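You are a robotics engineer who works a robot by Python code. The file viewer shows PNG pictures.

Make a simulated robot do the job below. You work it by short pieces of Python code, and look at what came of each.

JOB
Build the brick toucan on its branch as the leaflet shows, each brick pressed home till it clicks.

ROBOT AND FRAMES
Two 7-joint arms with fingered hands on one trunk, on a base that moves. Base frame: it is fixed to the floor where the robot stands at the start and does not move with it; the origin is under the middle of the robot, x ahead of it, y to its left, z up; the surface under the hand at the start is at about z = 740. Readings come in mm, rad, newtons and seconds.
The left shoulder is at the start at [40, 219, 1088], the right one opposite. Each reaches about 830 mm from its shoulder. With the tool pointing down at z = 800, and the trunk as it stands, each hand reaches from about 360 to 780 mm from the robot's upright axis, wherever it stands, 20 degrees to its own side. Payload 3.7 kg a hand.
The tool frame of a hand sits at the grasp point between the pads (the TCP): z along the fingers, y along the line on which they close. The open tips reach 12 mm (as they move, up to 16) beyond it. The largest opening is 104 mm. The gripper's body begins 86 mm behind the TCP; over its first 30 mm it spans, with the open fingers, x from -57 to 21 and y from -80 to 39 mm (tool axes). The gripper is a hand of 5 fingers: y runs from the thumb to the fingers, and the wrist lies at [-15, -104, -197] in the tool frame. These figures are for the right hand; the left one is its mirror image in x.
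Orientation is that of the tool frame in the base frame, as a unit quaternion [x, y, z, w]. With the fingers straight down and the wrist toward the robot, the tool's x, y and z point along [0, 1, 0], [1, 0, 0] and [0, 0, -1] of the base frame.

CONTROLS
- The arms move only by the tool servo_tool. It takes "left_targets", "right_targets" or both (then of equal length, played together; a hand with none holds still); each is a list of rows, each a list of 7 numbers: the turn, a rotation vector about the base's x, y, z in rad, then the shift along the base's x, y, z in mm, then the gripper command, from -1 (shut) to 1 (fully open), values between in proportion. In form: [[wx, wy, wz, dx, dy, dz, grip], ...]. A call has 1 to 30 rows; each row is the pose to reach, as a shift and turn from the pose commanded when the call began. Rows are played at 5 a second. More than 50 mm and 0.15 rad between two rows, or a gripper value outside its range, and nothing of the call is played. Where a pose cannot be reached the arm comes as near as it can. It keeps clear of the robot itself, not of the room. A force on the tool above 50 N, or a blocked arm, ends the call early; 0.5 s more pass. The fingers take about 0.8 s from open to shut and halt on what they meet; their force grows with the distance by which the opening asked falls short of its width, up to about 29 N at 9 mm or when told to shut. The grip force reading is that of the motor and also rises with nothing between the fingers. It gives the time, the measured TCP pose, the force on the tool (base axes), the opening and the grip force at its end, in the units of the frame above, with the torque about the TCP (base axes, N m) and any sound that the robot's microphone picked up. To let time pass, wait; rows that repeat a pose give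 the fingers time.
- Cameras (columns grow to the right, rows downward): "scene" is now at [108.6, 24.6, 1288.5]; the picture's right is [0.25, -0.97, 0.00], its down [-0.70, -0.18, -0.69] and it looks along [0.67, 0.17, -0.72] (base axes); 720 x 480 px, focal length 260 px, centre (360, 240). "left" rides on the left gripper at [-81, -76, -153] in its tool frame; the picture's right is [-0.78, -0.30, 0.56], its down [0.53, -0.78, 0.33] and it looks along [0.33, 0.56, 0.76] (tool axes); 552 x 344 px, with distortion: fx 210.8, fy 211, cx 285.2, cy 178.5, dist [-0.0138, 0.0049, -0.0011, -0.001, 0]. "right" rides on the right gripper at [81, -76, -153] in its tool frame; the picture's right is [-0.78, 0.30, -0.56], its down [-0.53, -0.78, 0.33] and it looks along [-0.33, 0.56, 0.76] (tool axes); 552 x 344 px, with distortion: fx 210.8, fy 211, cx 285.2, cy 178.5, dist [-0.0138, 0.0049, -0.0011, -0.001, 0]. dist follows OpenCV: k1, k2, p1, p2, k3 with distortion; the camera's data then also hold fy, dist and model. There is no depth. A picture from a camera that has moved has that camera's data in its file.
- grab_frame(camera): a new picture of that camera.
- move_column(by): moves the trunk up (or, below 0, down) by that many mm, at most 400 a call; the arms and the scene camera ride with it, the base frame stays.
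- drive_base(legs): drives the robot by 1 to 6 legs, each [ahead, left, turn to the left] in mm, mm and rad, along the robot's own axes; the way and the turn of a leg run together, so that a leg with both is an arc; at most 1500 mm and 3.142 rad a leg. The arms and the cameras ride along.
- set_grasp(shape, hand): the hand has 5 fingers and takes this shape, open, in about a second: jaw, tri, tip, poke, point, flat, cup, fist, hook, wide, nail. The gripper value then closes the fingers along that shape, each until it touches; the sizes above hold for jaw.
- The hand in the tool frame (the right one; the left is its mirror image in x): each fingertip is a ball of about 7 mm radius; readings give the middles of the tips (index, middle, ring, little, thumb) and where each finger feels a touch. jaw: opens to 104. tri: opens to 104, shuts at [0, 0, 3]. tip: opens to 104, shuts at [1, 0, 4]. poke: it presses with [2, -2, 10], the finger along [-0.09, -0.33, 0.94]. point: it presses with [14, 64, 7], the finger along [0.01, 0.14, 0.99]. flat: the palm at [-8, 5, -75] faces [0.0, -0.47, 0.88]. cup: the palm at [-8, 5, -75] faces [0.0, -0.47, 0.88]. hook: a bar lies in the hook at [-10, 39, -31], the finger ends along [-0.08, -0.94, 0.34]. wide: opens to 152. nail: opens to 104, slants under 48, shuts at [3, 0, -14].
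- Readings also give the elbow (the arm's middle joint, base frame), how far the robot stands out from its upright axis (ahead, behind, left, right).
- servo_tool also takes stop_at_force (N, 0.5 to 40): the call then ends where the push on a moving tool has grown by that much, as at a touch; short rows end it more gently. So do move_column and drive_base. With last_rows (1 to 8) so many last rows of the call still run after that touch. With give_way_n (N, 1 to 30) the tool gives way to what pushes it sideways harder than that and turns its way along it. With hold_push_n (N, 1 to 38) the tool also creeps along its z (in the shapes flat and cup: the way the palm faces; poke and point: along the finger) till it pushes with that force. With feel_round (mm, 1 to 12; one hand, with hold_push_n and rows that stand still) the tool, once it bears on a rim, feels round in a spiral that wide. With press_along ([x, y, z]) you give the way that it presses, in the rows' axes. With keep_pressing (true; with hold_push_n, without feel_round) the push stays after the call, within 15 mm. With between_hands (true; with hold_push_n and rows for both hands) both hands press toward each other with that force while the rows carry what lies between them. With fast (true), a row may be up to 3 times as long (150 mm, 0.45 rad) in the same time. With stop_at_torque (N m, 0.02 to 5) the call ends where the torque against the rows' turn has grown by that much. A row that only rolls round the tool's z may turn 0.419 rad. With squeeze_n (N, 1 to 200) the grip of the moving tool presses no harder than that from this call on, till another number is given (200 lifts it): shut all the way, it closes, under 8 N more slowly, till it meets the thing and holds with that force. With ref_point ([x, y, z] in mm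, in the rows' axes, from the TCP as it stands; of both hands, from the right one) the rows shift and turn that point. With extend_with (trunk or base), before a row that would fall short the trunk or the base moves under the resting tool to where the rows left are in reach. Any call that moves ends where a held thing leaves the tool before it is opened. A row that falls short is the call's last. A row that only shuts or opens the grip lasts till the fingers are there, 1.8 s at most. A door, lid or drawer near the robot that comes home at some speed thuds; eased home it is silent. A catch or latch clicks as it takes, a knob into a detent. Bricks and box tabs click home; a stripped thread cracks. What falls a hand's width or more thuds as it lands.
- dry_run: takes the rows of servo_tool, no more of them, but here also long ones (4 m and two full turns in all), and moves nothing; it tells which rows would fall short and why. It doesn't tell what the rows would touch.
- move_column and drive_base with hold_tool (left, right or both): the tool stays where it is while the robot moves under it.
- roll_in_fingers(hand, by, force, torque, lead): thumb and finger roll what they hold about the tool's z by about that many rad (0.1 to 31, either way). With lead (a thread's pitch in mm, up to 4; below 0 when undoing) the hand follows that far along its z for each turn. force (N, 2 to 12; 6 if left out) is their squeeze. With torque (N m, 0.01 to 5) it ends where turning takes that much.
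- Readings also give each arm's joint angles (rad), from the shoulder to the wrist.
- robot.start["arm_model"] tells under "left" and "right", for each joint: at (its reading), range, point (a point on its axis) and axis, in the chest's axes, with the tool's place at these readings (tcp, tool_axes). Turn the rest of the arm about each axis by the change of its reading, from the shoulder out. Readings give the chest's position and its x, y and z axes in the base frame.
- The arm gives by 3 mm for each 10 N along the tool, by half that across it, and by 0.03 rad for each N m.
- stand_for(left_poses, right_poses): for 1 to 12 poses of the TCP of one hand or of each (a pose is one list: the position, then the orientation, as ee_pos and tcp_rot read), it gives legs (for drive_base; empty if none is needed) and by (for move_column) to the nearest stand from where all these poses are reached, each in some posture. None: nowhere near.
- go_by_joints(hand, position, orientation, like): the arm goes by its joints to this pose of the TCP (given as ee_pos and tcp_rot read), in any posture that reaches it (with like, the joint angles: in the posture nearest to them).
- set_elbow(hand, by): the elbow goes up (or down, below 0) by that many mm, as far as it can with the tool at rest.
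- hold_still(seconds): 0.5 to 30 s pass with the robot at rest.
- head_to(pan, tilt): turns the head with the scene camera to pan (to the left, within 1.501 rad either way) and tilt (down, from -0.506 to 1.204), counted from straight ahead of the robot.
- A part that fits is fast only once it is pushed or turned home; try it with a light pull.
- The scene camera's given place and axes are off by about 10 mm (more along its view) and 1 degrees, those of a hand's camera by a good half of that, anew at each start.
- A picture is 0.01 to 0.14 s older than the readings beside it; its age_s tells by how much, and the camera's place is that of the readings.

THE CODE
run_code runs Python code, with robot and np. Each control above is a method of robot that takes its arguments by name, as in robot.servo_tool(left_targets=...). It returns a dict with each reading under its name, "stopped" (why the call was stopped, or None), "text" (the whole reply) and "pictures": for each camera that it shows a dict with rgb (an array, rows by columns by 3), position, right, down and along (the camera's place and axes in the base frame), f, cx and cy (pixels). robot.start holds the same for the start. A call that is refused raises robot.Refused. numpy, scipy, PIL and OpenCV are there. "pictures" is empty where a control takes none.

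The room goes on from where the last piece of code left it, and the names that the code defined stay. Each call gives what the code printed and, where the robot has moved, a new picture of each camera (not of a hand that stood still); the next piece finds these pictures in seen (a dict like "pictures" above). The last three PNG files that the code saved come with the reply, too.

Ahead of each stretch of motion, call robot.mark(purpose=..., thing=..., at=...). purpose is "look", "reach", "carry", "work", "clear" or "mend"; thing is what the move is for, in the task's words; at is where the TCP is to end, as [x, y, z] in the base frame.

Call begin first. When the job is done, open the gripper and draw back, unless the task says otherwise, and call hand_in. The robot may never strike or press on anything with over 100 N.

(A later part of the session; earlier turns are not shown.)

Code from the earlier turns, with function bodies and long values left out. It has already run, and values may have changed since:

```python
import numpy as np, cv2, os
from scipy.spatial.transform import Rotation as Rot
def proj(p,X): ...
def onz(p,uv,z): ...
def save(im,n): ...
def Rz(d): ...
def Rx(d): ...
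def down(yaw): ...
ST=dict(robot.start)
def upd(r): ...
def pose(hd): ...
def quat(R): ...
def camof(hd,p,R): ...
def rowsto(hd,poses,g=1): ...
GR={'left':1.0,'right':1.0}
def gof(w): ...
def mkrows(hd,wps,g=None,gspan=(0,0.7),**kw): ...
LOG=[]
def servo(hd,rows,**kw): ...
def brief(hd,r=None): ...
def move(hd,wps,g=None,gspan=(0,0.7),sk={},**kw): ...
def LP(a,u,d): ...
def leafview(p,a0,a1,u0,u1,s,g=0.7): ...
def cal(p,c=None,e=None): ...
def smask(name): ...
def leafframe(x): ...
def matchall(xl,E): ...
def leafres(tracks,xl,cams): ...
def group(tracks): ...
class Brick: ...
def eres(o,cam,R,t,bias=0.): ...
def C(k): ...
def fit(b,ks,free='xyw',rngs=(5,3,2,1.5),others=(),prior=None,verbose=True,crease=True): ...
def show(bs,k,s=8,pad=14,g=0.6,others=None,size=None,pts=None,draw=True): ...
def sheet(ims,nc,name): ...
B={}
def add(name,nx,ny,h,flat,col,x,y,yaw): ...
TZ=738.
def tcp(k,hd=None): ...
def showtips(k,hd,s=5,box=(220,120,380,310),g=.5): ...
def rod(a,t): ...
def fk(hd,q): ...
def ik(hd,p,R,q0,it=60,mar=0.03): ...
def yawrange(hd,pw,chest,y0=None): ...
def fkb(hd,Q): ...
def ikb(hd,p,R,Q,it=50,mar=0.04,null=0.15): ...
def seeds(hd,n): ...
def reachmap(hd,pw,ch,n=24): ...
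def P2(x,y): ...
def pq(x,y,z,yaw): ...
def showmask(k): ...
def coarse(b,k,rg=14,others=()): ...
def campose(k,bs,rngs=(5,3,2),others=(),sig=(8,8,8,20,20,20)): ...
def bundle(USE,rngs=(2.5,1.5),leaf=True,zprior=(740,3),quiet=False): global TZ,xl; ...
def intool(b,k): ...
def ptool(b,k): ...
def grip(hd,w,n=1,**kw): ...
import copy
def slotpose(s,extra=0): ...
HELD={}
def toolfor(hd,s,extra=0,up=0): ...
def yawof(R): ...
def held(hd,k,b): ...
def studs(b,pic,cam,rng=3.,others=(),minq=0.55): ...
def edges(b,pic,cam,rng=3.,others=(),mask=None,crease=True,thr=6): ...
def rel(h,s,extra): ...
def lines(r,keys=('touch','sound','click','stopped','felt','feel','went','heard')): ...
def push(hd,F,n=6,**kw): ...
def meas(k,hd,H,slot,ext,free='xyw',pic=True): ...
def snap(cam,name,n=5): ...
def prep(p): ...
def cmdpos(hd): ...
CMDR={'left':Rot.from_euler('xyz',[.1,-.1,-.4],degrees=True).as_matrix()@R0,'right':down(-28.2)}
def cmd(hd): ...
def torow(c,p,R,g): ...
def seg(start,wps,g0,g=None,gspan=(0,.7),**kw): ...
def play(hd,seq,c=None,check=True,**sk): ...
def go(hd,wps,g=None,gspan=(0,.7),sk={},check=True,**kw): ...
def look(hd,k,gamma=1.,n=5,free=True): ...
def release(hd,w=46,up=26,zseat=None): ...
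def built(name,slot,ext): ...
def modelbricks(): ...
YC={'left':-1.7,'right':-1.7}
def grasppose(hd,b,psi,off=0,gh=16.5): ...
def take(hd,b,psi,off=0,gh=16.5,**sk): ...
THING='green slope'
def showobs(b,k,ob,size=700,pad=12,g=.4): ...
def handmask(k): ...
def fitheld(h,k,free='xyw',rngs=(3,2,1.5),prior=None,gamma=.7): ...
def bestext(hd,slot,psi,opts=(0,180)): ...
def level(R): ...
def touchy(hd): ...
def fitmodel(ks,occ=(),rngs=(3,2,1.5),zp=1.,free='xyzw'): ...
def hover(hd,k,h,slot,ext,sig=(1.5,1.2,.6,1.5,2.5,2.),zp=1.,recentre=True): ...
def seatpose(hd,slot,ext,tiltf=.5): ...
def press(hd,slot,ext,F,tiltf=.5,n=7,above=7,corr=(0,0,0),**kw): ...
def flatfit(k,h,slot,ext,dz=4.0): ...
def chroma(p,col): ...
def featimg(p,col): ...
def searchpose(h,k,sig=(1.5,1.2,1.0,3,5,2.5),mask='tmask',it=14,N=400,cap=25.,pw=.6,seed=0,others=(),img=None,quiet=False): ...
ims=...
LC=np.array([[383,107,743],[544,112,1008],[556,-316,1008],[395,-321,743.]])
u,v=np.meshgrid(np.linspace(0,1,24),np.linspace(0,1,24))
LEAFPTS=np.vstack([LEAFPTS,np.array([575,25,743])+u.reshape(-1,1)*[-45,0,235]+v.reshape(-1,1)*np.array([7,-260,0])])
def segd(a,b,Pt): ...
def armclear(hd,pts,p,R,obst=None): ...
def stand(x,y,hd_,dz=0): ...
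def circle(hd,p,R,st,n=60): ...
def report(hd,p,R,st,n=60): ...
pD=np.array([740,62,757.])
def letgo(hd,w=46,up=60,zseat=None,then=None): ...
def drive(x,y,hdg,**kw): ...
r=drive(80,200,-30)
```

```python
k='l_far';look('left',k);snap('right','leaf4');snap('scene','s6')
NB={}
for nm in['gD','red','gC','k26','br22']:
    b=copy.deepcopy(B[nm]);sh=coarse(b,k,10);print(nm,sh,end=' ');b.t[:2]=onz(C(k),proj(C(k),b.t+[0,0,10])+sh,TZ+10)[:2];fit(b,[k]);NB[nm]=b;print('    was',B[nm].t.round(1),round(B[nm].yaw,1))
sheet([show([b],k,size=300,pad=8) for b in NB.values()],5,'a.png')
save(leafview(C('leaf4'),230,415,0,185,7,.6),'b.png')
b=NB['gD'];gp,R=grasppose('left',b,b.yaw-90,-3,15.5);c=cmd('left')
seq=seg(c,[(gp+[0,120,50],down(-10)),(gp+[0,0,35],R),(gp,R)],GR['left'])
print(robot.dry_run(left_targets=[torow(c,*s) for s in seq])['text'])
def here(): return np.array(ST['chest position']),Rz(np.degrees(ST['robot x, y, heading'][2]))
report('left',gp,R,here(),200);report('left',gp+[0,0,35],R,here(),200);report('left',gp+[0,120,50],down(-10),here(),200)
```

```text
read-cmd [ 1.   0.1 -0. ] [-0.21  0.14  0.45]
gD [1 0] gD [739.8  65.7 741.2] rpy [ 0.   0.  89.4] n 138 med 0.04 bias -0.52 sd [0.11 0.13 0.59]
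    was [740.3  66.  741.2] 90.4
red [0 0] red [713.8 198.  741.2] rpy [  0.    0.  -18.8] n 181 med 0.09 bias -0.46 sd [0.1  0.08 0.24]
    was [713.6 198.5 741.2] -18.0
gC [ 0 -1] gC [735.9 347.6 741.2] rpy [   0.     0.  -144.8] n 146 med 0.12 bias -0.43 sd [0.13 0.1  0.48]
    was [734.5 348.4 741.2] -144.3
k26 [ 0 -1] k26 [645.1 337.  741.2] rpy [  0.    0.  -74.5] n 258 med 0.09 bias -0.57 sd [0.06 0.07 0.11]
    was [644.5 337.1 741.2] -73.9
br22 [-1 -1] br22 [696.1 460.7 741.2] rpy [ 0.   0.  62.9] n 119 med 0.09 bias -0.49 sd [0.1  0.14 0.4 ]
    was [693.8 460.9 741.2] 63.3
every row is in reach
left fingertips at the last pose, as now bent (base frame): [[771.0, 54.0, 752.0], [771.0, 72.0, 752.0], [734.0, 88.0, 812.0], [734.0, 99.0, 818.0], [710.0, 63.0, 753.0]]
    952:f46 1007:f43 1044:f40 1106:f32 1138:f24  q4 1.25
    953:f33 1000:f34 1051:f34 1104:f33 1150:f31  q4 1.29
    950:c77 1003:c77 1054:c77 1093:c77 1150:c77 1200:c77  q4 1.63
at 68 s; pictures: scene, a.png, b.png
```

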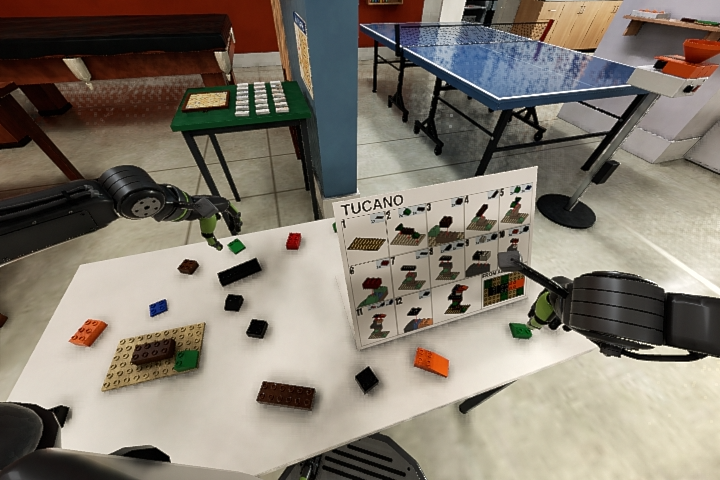

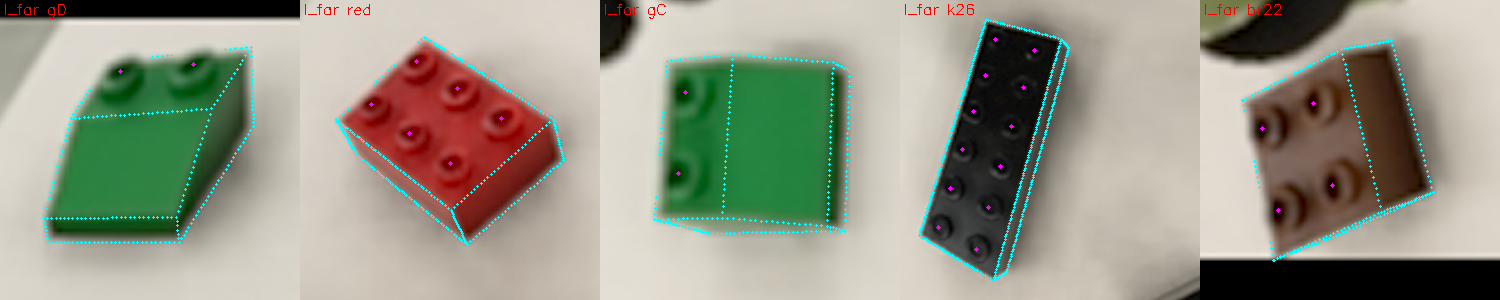

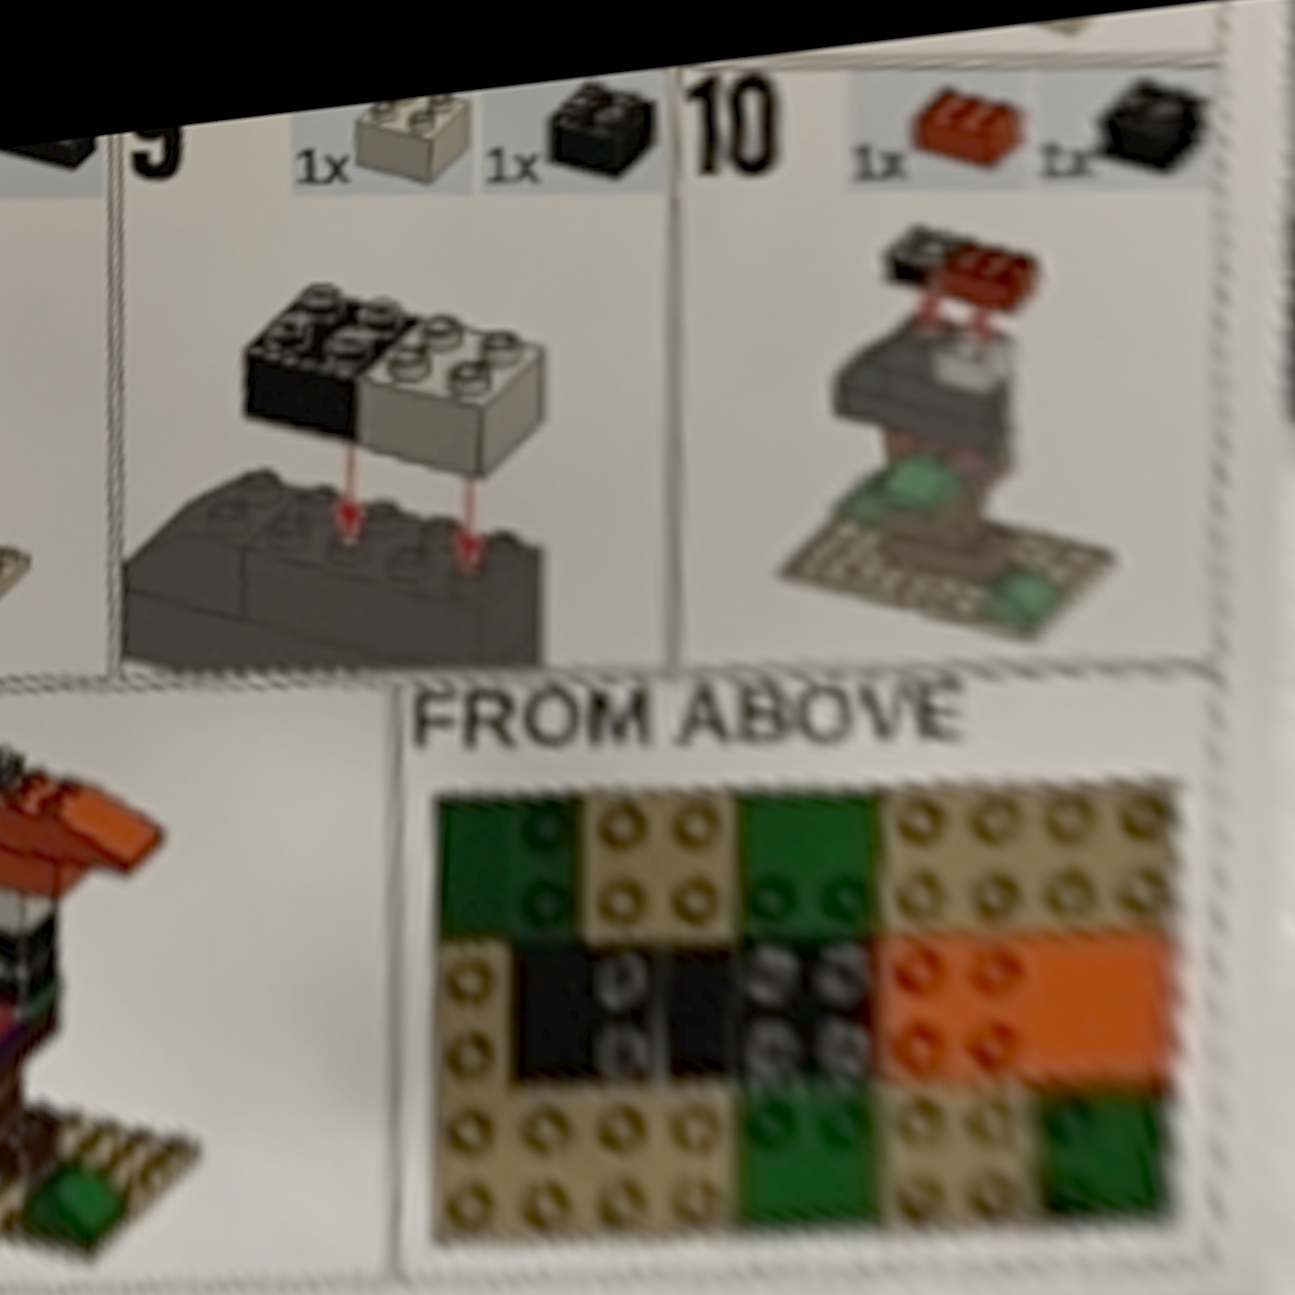

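```python
for nm,b in NB.items(): B[nm].set(*b.t,b.yaw)
def look(hd,k,gamma=1.,n=5,free=True):
    p=snap(hd,k,n);p['gamma']=gamma
    if free:
        rp,rR=pose(hd);d=Rot.from_matrix(rR@CMDR[hd].T);CMDR[hd]=Rot.from_rotvec(d.as_rotvec()*.35).as_matrix()@CMDR[hd]
        cp,cR=cmd(hd);M=cR@rR.T;p['read']=(rp,rR)
        p['position']=cp+M@(p['position']-rp)
        for a in('right','down','along'): p[a]=M@p[a]
        p['st'][hd+'_ee_pos']=cp;p['st'][hd+'_tcp_rot']=quat(cR)
        print('read-cmd',(rp-cp).round(1),d.as_euler('xyz',degrees=True).round(2))
    handmask(k);return p
def nowclear(hd,obst=None):
    q=np.array(ST[hd+'_joint angles']);_,_,pts,_=fk(hd,q);ch,Rb=here();print('elbow',ST[hd+'_elbow'],{k:round(v) for k,v in armclear(hd,pts@Rb.T+ch,*pose(hd),obst).items()},q)
def spot(hd,nm,k=None):
    k=k or 'p_'+nm;look(hd,k);b=copy.deepcopy(B[nm]);sh=coarse(b,k,7);b.t[:2]=onz(C(k),proj(C(k),b.t+[0,0,b.h/2])+sh,TZ+b.h/2)[:2]
    ob=fit(b,[k],rngs=(3,2,1.5));print('    was',B[nm].t.round(1),round(B[nm].yaw,1));save(showobs(b,k,ob,600,14),'a.png');return b
CMDR['left']=Rx(-.15)@CMDR['left']
b=B['gD'];gp,R=grasppose('left',b,b.yaw-90,-3,15.5)
robot.mark(purpose='reach',thing='green slope',at=gp.tolist())
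r=go('left',[(gp+[0,120,50],down(-10)),(gp+[0,0,32],R)],vmax=30,acc=8)
nowclear('left');bb=spot('left','gD')
```

```text
left t 71.5 p [741.2  61.4 787.6] rpy [-0.   0.3 -0.2] F [0.8, -1.1, 0.6] T [0.0, 0.0, 0.02] w 47.1 gf 0.0 stopped None
elbow [527.2, 349.9, 972.3] {'up': 173, 'fore': 32, 'wrist': 43, 'hand': 56, 'cam': 83} [ 1.127  0.483 -1.145  1.29   0.531 -1.435  1.25 ]
read-cmd [ 0.2 -1.5 -0.8] [0.   0.32 0.43]
gD [743.6  66.  741.2] rpy [ 0.   0.  90.1] n 160 med 0.06 bias -0.37 sd [0.11 0.09 0.51]
    was [739.8  65.7 741.2] 89.4
at 72 s; pictures: scene, left, a.png
```

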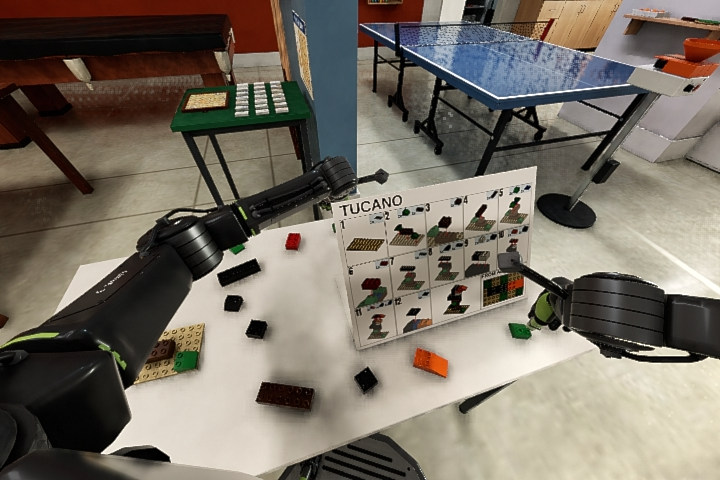

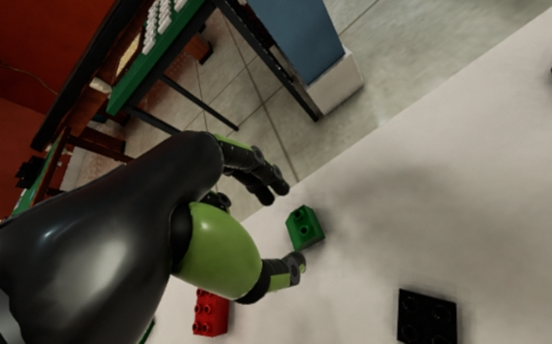

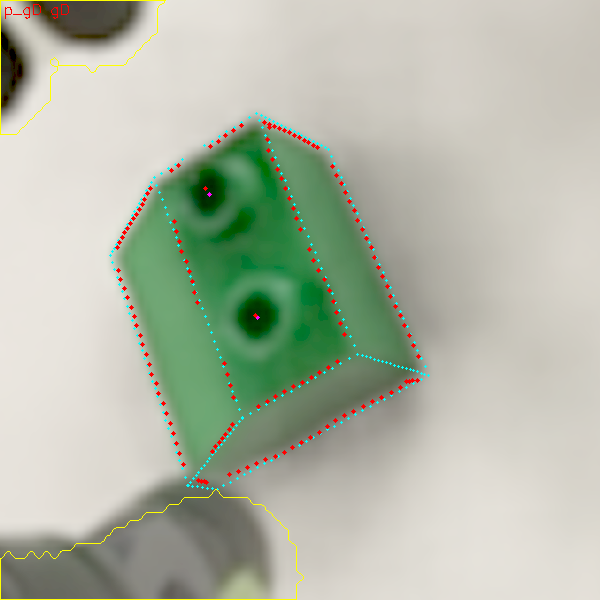

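```python
def take(hd,b,psi,off=0,gh=16.5,**sk):
    gp,R=grasppose(hd,b,psi,off,gh);c=cmd(hd)
    robot.mark(purpose='reach',thing=THING,at=gp.tolist())
    mid=np.array([gp[0],gp[1],(c[0][2]*2+gp[2])/3])
    r=play(hd,seg(c,[(mid,R),(gp,R)],GR[hd],vmax=10,acc=6,wmax=.05,blend=4),c,stop_at_force=5)
    if r is None or r['stopped']: return None
    k='g_'+b.name;look(hd,k);h=copy.deepcopy(b);fit(h,[k],rngs=(3,2,1.5));ptool(h,k);Rt,tt=intool(h,k)
    r=servo(hd,[[0,0,0,0,0,0,-1.]],**sk);brief(hd);lines(r,('touch','heard'))
    R0t=R.T@b.R;HELD[hd]=(R0t,np.array([tt[0],YC[hd],tt[2]]));return h
H=take('left',bb,bb.yaw-90,-2.8,15.5)
EXT=0;p,R=toolfor('left','g1',EXT,12);R=level(R);print(p,yawof(R))
c=cmd('left');seq=seg(c,[(c[0]+[0,10,45],c[1]),(c[0]+[-20,150,60],c[1]),(p+[0,0,40],R),(p,R)],-1,vmax=38,acc=12)
print(len(seq),robot.dry_run(left_targets=[torow(c,*s) for s in seq])['text'])
```

```text
left t 73.4 p [746.   63.5 756.1] rpy [-0.  -0.3  0.3] F [-0.2, -0.4, 0.1] T [0.02, 0.01, -0.04] w 47.1 gf 0.1 stopped None
read-cmd [-0.   0.7 -0.9] [-0.   -0.32  0.26]
gD [744.8  64.2 741.2] rpy [ 0.   0.  90.1] n 157 med 0.06 bias -0.24 sd [0.13 0.08 0.51]
gD in tool [ 1.3 -1.2 15.8] rot [ 0.1 -0.  -0. ]
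left t 74.7 p [746.2  63.6 756.6] rpy [-0.  -0.3  0.3] F [-0.2, 0.4, -0.2] T [-0.01, -0.03, -0.01] w 27.2 gf 28.9 stopped None
    left_touch: [[-9.4, 12.6, 4.0], [8.3, 13.6, 2.8], -, -, [0.0, -17.9, 3.3]]
[520.43566051 548.47490289 774.40766229] [ 0.   0.  -1.5]
20 every row is in reach
left fingertips at the last pose, as now bent (base frame): [[538.0, 540.0, 770.0], [538.0, 558.0, 771.0], [514.0, 574.0, 831.0], [513.0, 585.0, 837.0], [497.0, 550.0, 771.0]]
at 75 s; pictures: scene, left
```

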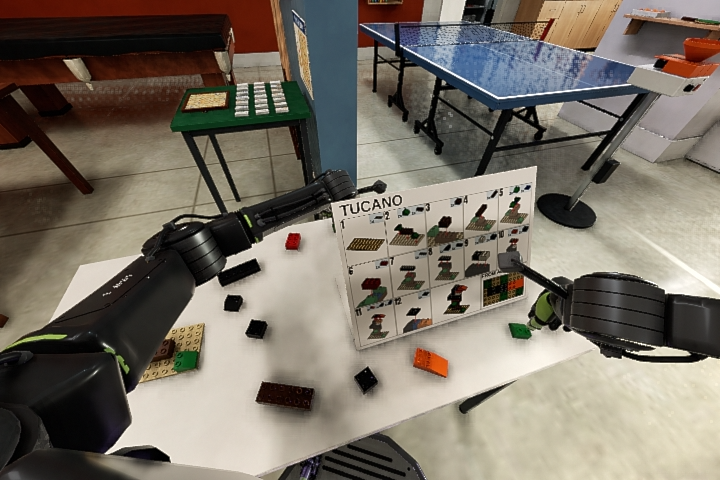

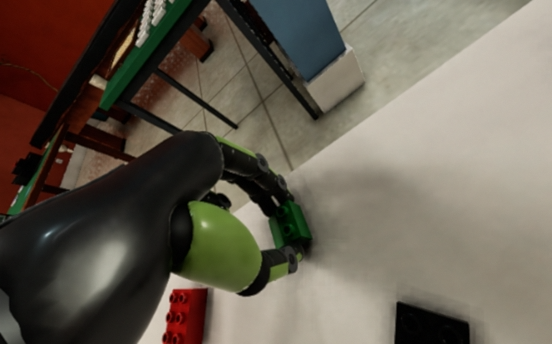

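```python
robot.mark(purpose='carry',thing='green slope',at=toolfor('left','g1',EXT)[0].tolist())
r=play('left',seq+[seq[-1]],c)
k='o_gD';look('left',k)
H=hover('left',k,H,'g1',EXT,sig=(1.5,1.2,.4,1.,1.,1.))
```

```text
left t 79.7 p [520.2 548.4 773.6] rpy [-0.1 -0.1 -1.3] F [-0.6, -0.5, 0.3] T [0.01, 0.01, -0.01] w 20.9 gf 29.2 stopped None
    left_touch: [[-9.8, 13.5, 2.9], [9.1, 13.7, 4.3], -, -, [0.1, -18.0, 2.9]]
read-cmd [ 0.1 -0.8 -0.5] [-0.08 -0.08  0.2 ]
search [0.9 1.  0.1 0.6 0.2 0.6] score [223.5] from [199.5] gD in tool [ 2.2 -0.8 15.9] rot [ 0.6 -0.2 -0.6]
model [485.  488.6 741.4] [  0.    0.  -91.8] n 572 med 0.07 sd [0.03 0.03 0.11 0.03 0.08]
  off slot: world [ 0.3 -0.1 10.4] rot [ 0.2  0.5 -0.3]
at 80 s; pictures: scene, left, a.png
```

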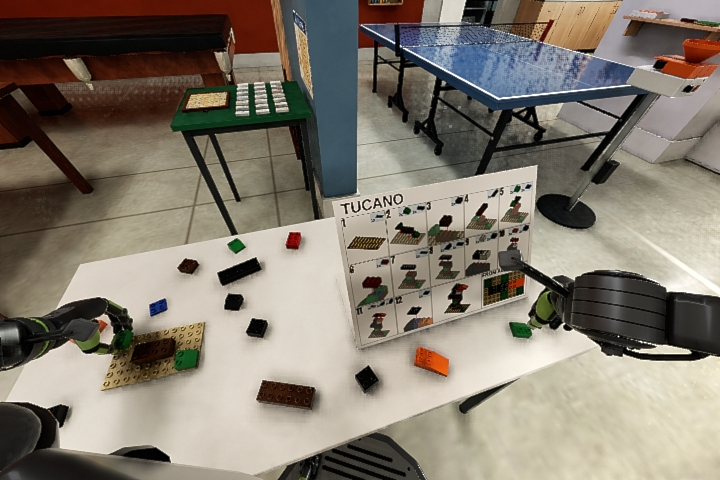

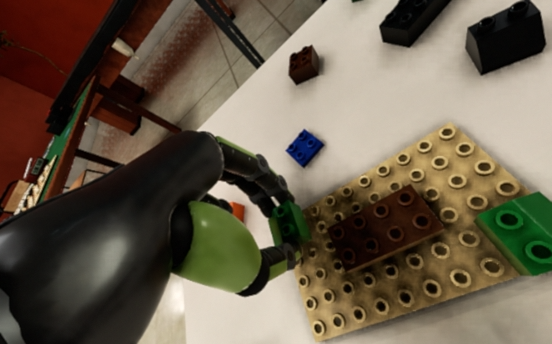

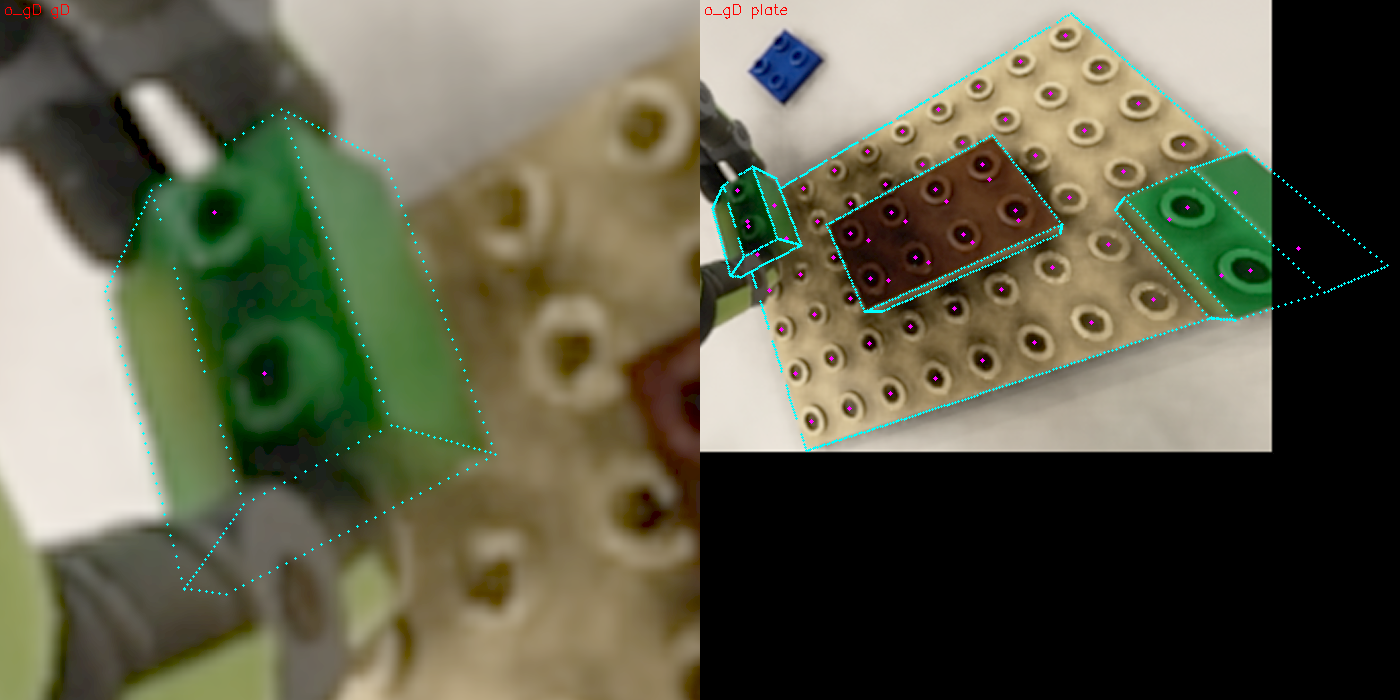

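```python
r=press('left','g1',EXT,16,tiltf=0)
```

```text
seat [519.8 549.3 763.7] [ 0.    0.   -1.14]
left t 80.7 p [519.9 549.2 768.3] rpy [-0.1 -0.1 -0.8] F [-0.2, -0.7, 0.0] T [-0.01, -0.02, -0.03] w 21.1 gf 29.2 stopped None
    left_touch: [[-7.7, 13.9, 4.0], [9.1, 14.1, 3.8], -, -, [0.3, -17.6, 3.0]]
left t 82.2 p [520.5 548.4 766.8] rpy [ 0.  -0.3 -0.7] F [-0.6, 1.4, 16.3] T [-0.02, 0.0, 0.01] w 21.6 gf 28.7 stopped None
    left_touch: [[-7.0, 14.0, 4.0], [10.4, 14.5, 2.3], -, -, [2.2, -17.9, 2.9]]
above seat 3.1
at 82 s; pictures: scene, left
```

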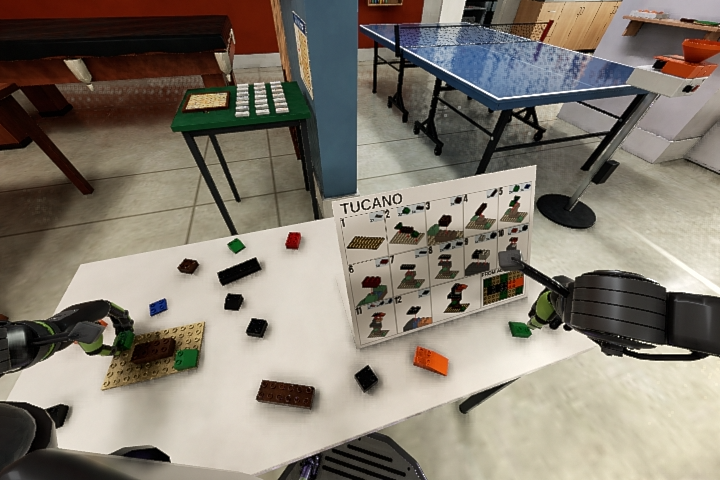

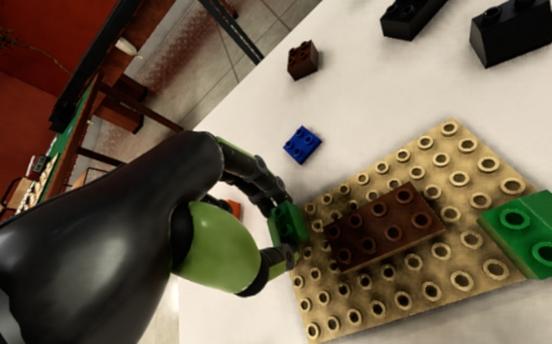

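```python
k='t_gD';look('left',k,free=False,n=8);o5=flatfit(k,H,'g1',EXT,3.5)
h=copy.deepcopy(o5[0]);h=searchpose(h,k,(1.5,1.5,1,3,3,2));rel(h,'g1',EXT)
h2=copy.deepcopy(o5[0]);i2=fitheld(h2,k,'xyw',(2,1.5));rel(h2,'g1',EXT)
save(np.hstack([o5[1],i2]),'a.png')
```

```text
model [483.8 488.4 740.7] [  0.    0.  -91.7] n 537 med 0.07 sd [0.03 0.03 0.11 0.03 0.08]
search [ 1.3  0.5  0.  -0.  -0.   0.3] score [220.2] from [162.7] gD in tool [ 4.4 -2.4 16.2] rot [ 0.3  0.  -1.3]
  off slot: world [0.6 1.3 3.5] rot [ 0.  -0.  -0.3]
search [ 0.1  0.1  0.1 -0.3 -0.8 -0. ] score [221.] from [220.3] gD in tool [ 4.2 -2.3 16.4] rot [ 0.   0.8 -1.3]
  off slot: world [0.7 1.2 3.3] rot [-0.8 -0.3 -0.3]
gD [518.3 552.9 750.6] rpy [-0.  -0.  89.3] n 103 med 0.08 bias -0.57 sd [0.18 0.13 0.7 ]
gD in tool [ 4.4 -2.3 16.2] rot [0.3 0.  0.1]
  off slot: world [0.6 1.4 3.5] rot [ 0. -0.  1.]
at 82 s; pictures: a.png
```

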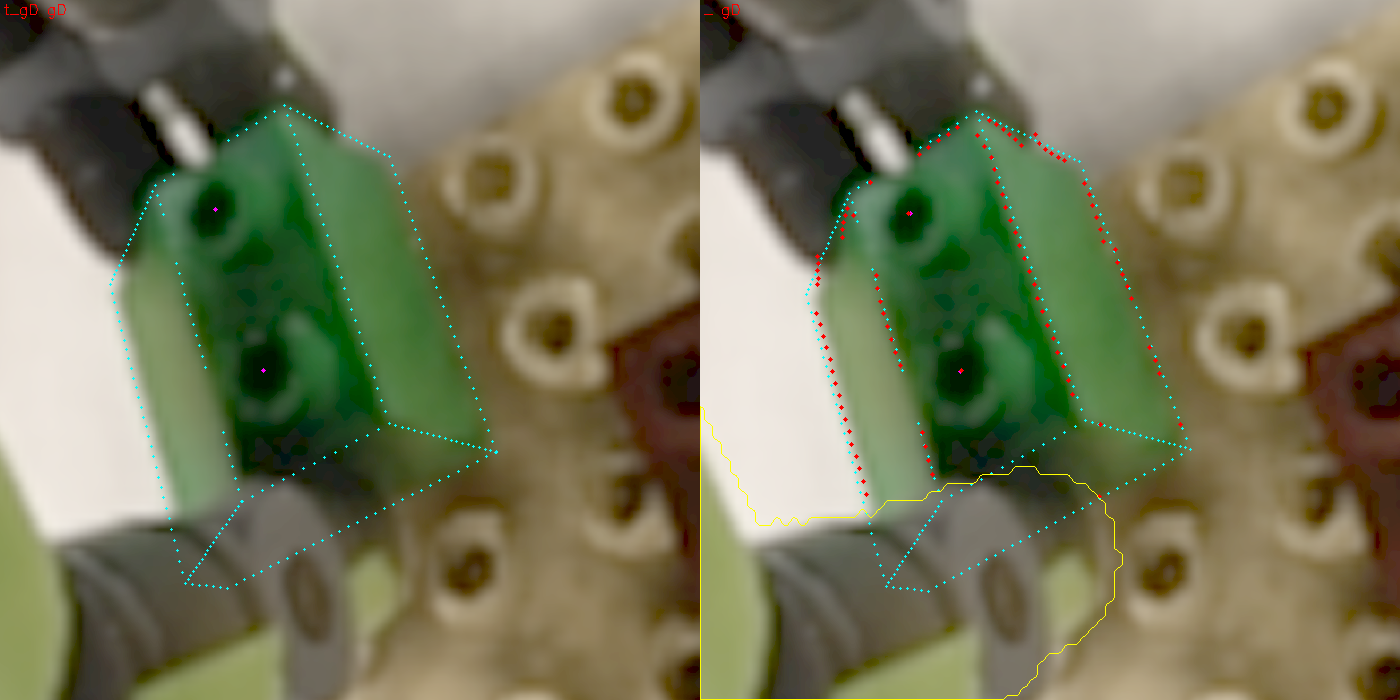

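```python
r=push('left',27,6)
k='t2_gD';look('left',k,free=False,n=8);o5=flatfit(k,H,'g1',EXT,0. if 'heard' in r else 3.5);save(o5[1],'a.png');print(cmd('left')[0])
```

```text
left t 83.7 p [520.5 549.8 764.4] rpy [ 0.1 -0.6 -0.6] F [-1.3, 2.6, 25.4] T [-0.01, 0.06, 0.07] w 21.4 gf 29.2 stopped None
    left_touch: [[-9.6, 13.1, 4.3], [9.0, 12.6, 2.3], -, -, [0.9, -18.3, 2.8]]
model [484.8 487.1 740.3] [  0.    0.  -91.8] n 526 med 0.07 sd [0.03 0.03 0.11 0.03 0.09]
search [ 1.5  1.   0.  -0.  -0.   2.2] score [230.6] from [170.5] gD in tool [ 1.7 -0.9 14.2] rot [ 0.6  0.1 -3.4]
  off slot: world [1.  1.5 3.5] rot [ 0.   0.  -2.2]
[520.33531948 549.46630494 752.86666667]
at 84 s; pictures: scene, a.png
```

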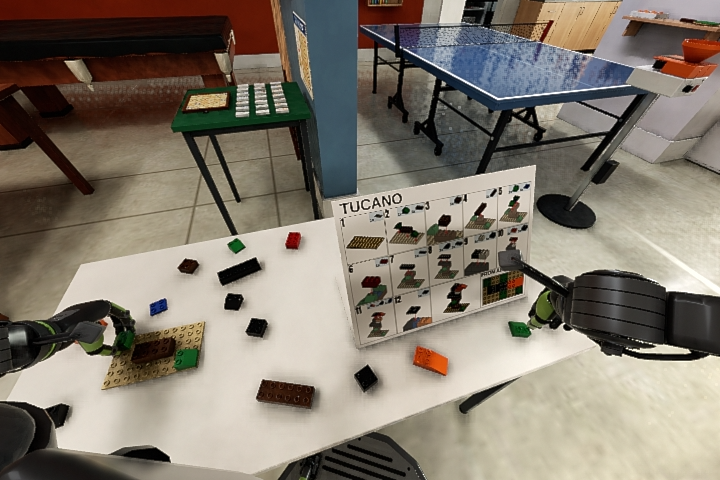

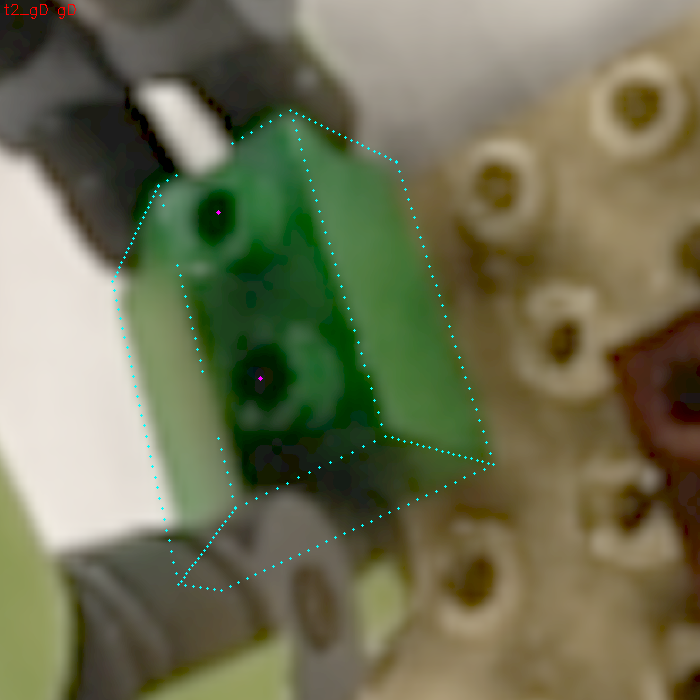

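```python
c=cmd('left');R=c[1];p=np.array([c[0][0]-.6,c[0][1]-1.3,768.8])
robot.mark(purpose='mend',thing='green slope',at=[p[0],p[1],764.])
r=play('left',[((c[0]+np.r_[c[0][:2],768.8])/2,R,-1),(np.r_[c[0][:2],768.8],R,-1),(p,R,-1),(p,R,-1),(p,R,-1)],c)
k='t3_gD';look('left',k,n=8);o5=flatfit(k,H,'g1',EXT,5.)
h=copy.deepcopy(o5[0]);h=searchpose(h,k,(1.5,1.5,1.5,4,4,2),pw=.3);rel(h,'g1',EXT)
save(np.hstack([o5[1],show([h],k,size=700,pad=12,g=.45)]),'a.png')
```

```text
left t 84.7 p [519.4 548.4 769.5] rpy [-0.1  0.1 -0.9] F [-0.2, -0.2, 0.5] T [0.01, -0.03, -0.02] w 20.5 gf 28.6 stopped None
    left_touch: [[-10.4, 13.3, 3.6], [8.7, 14.9, 4.5], -, -, [1.0, -18.2, 2.9]]
read-cmd [0.4 0.3 0.5] [-0.08  0.08  0.25]
model [484.8 486.1 738.7] [  0.    0.  -91.9] n 556 med 0.07 sd [0.03 0.03 0.11 0.03 0.08]
search [ 0.3  0.7 -0.  -0.  -0.   2.2] score [223.5] from [216.4] gD in tool [ 1.1  0.6 19. ] rot [-0. -0. -3.]
  off slot: world [0.7 0.2 5. ] rot [-0.  -0.  -2.2]
search [-0.1 -0.  -0.3 -0.3 -1.2  0.7] score [227.1] from [225.3] gD in tool [ 0.7  0.7 18.7] rot [-0.4  1.2 -3.7]
  off slot: world [ 0.8 -0.2  5.3] rot [-1.2 -0.3 -2.8]
at 85 s; pictures: scene, left, a.png
```

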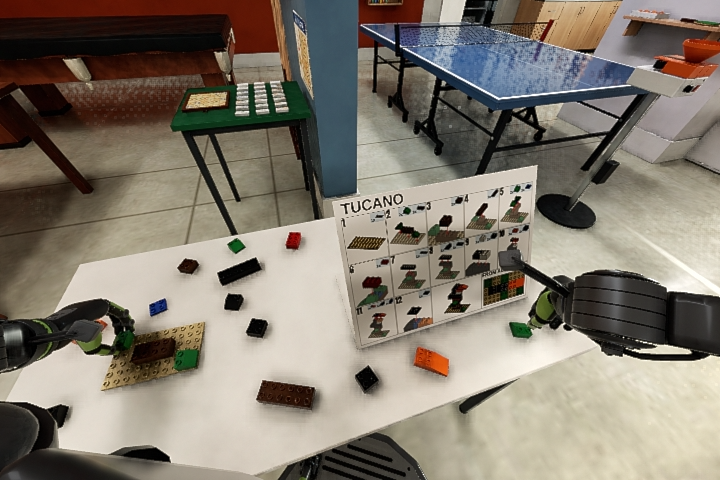

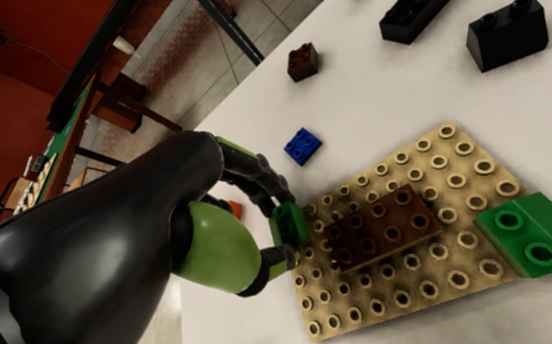

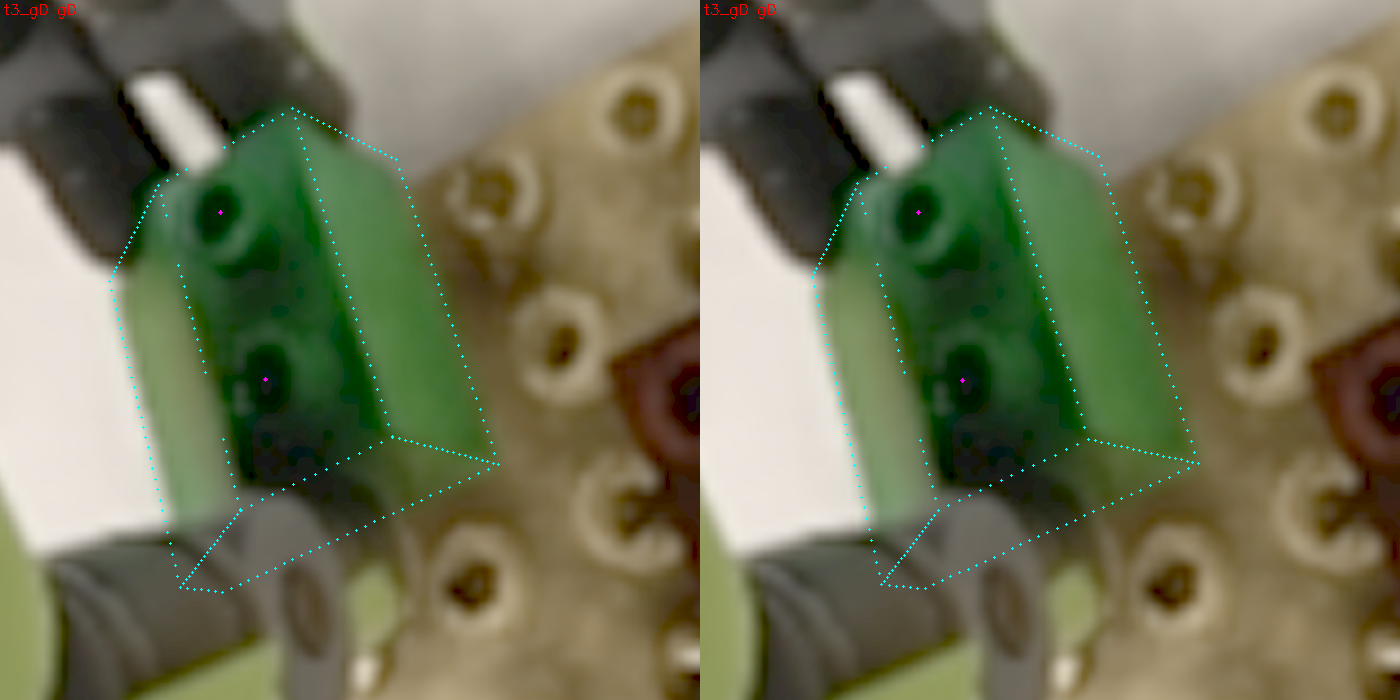

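```python
robot.mark(purpose='work',thing='green slope',at=[p[0],p[1],764.])
r=push('left',3,5)
k='t4_gD';look('left',k,free=False,n=8);o5=flatfit(k,H,'g1',EXT,3.8)
h2=copy.deepcopy(o5[0]);i2=fitheld(h2,k,'xyw',(2,1.5));rel(h2,'g1',EXT)
save(np.hstack([o5[1],i2]),'a.png');print(cmd('left')[0])
```

```text
left t 85.9 p [519.6 546.8 766.7] rpy [-0.2 -0.  -0.9] F [-0.7, 0.7, 4.5] T [0.02, -0.03, 0.03] w 20.5 gf 29.3 stopped None
    left_touch: [[-9.4, 12.4, 4.0], [9.2, 14.1, 4.1], -, -, [1.4, -17.7, 2.8]]
model [484.  487.4 739.6] [  0.    0.  -91.7] n 555 med 0.07 sd [0.03 0.03 0.11 0.03 0.08]
search [-0.5 -1.   0.  -0.  -0.   1.6] score [224.9] from [202.2] gD in tool [ 3.2 -2.7 16.8] rot [ 0.  -0.2 -2.4]
  off slot: world [-0.9 -0.5  3.8] rot [-0.  -0.  -1.6]
gD [517.1 550.  749.8] rpy [-0.  0. 88.] n 113 med 0.1 bias -0.46 sd [0.22 0.12 0.68]
gD in tool [ 3.2 -2.6 16.8] rot [-0.  -0.2 -1.2]
  off slot: world [-0.8 -0.4  3.8] rot [-0.  -0.  -0.4]
[519.16599285 548.23276672 764.93513107]
at 86 s; pictures: scene, left, a.png
```

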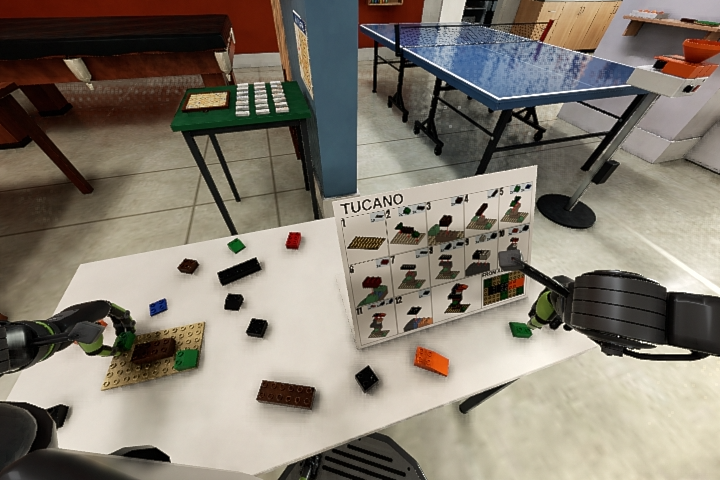

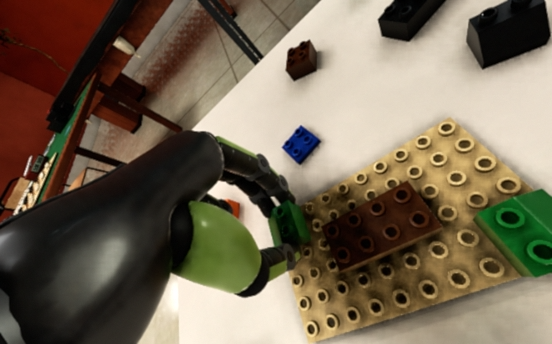

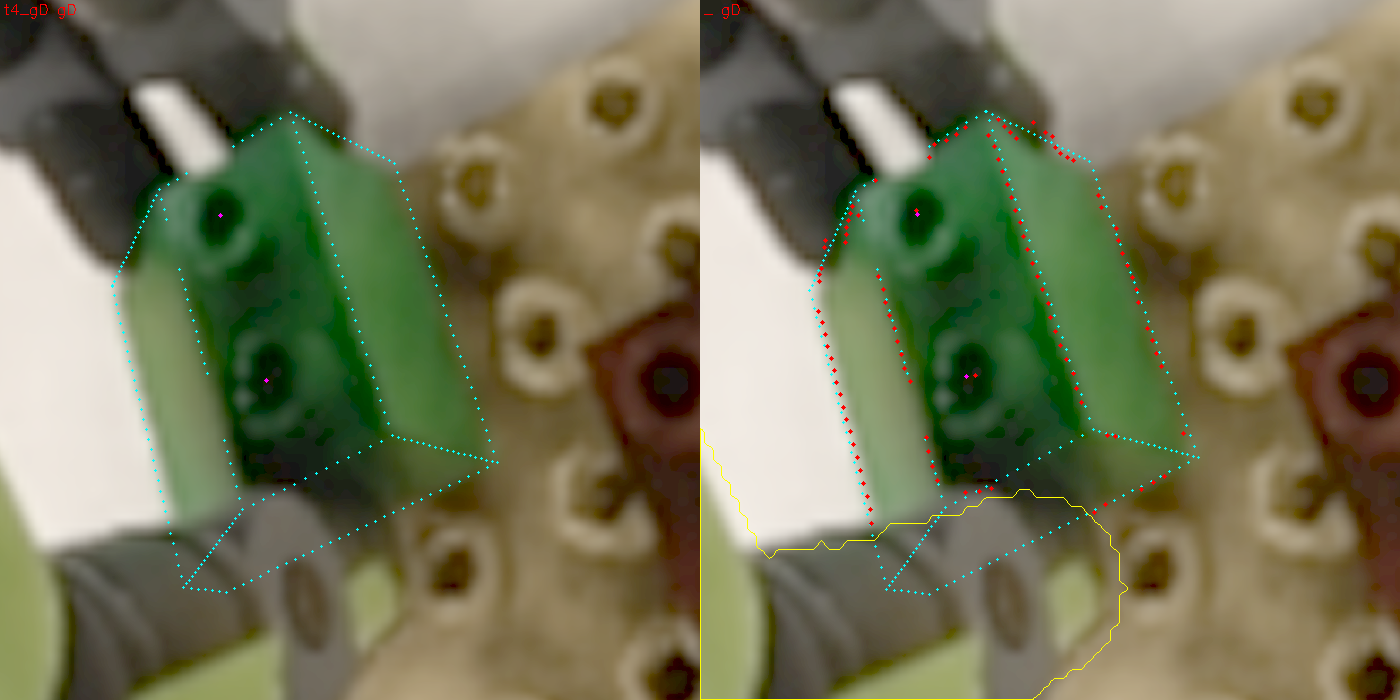

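```python
for F in(14,20,27):
    r=push('left',F,5)
    if 'heard' in r: break
k='t5_gD';look('left',k,free=False,n=8);o5=flatfit(k,H,'g1',EXT,0. if 'heard' in r else 3.5)
h2=copy.deepcopy(o5[0]);i2=fitheld(h2,k,'xyw',(2,1.5));rel(h2,'g1',EXT)
save(np.hstack([o5[1],i2]),'a.png');print(cmd('left')[0])
```

```text
left t 87.2 p [519.6 548.4 765.7] rpy [-0.1 -0.4 -0.8] F [-0.8, 1.6, 13.3] T [0.02, -0.04, -0.03] w 20.2 gf 28.7 stopped None
    left_touch: [[-10.0, 13.8, 3.8], [9.3, 14.6, 3.2], -, -, [1.6, -17.8, 3.0]]
left t 88.4 p [519.7 548.3 765.3] rpy [-0.1 -0.6 -0.8] F [-0.5, 1.9, 18.1] T [-0.01, -0.03, -0.02] w 20.7 gf 29.1 stopped None
    left_touch: [[-9.9, 13.0, 3.9], [9.3, 13.0, 2.6], -, -, [1.4, -17.8, 3.3]]
left t 89.6 p [519.4 548.7 764.1] rpy [ 0.  -0.6 -0.8] F [-1.6, 2.7, 25.7] T [-0.01, 0.02, 0.02] w 20.7 gf 29.0 stopped None
    left_touch: [[-10.1, 13.5, 3.6], [9.4, 12.4, 2.5], -, -, [0.1, -18.5, 3.7]]
model [485.1 488.4 738.5] [  0.    0.  -91.7] n 528 med 0.07 sd [0.03 0.03 0.1  0.03 0.09]
search [-0.5 -0.8  0.  -0.  -0.   2.2] score [229.3] from [207.6] gD in tool [ 2.1 -1.3 15.6] rot [ 0.6  0.  -3.1]
  off slot: world [-0.7 -0.5  3.5] rot [ 0.  -0.  -2.2]
gD [517.9 550.9 748.4] rpy [ 0.  -0.  87.8] n 107 med 0.09 bias -0.36 sd [0.23 0.13 0.75]
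gD in tool [ 2.2 -1.7 15.6] rot [ 0.6 -0.  -1.4]
  off slot: world [-1.1 -0.5  3.5] rot [ 0.  -0.  -0.4]
[519.16657201 548.26606175 753.53511445]
at 90 s; pictures: scene, a.png
```

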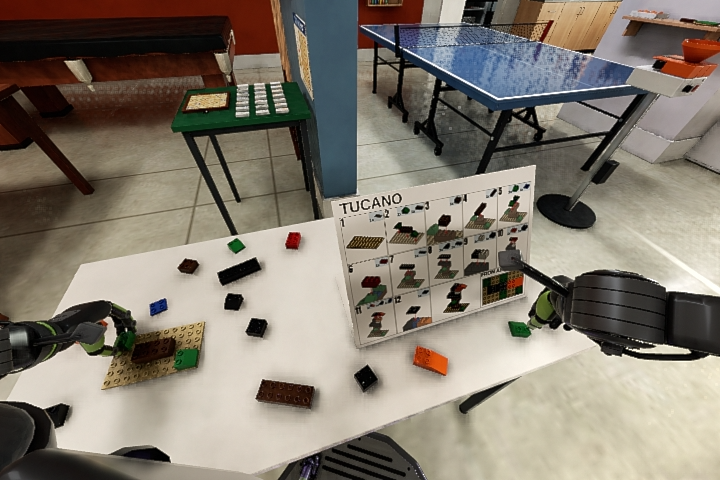

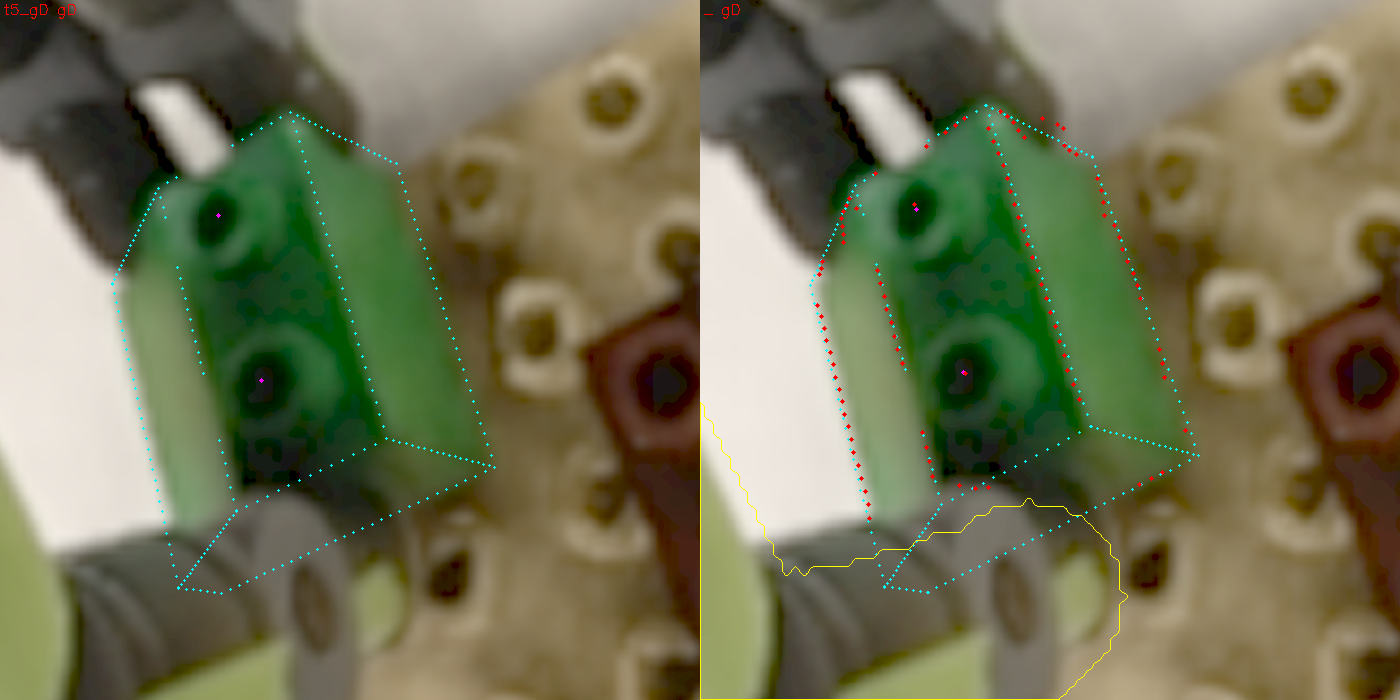

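```python
r=push('left',32,5,feel_round=2);print(r['text'].split('\n')[-1])
k='t6_gD';look('left',k,free=False,n=8);o5=flatfit(k,H,'g1',EXT,0. if 'heard' in r else 3.5)
h2=copy.deepcopy(o5[0]);i2=fitheld(h2,k,'xyw',(2,1.5));rel(h2,'g1',EXT)
save(np.hstack([o5[1],i2]),'a.png');print(cmd('left')[0])
```

```text
left t 103.2 p [521.1 542.  760.5] rpy [-1.2  5.3  0.2] F [-1.5, 0.4, 6.6] T [-0.02, -0.09, -0.02] w 21.3 gf 29.4 stopped stopped in row 5 (left hand): it sank and bears again, or is held from two sides; the commanded pose is now the measured one
    left_touch: [[-8.4, 11.5, 4.4], [8.9, 11.4, 1.9], -, -, [0.9, -19.3, 1.8]]
    the left tool went since the first touch: [1.5, -4.7, -4.1]
    heard: click
    stopped in row 5 (left hand): it sank and bears again, or is held from two sides; the commanded pose is now the measured one
stopped in row 5 (left hand): it sank and bears again, or is held from two sides; the commanded pose is now the measured one
model [485.2 488.1 737.3] [  0.    0.  -91.5] n 266 med 0.09 sd [0.08 0.16 0.41 0.12 0.17]
search [-4.8 -0.3  0.   0.  -0.   1.5] score [221.7] from [77.2] gD in tool [ 4.7 -0.8 16.7] rot [-5.2 -1.4 -3.1]
  off slot: world [-0.  -4.9  0.1] rot [-0.1 -0.  -1.4]
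gD [518.2 546.5 743.8] rpy [-0.   0.1 88.4] n 118 med 0.08 bias -0.18 sd [0.23 0.12 0.71]
gD in tool [ 4.9 -1.3 16.8] rot [-5.3 -1.2 -1.8]
  off slot: world [-0.5 -4.7  0.1] rot [-0.1 -0.  -0.2]
[521.15544241 544.01391145 757.43490748]
at 103 s; pictures: scene, left, a.png
```

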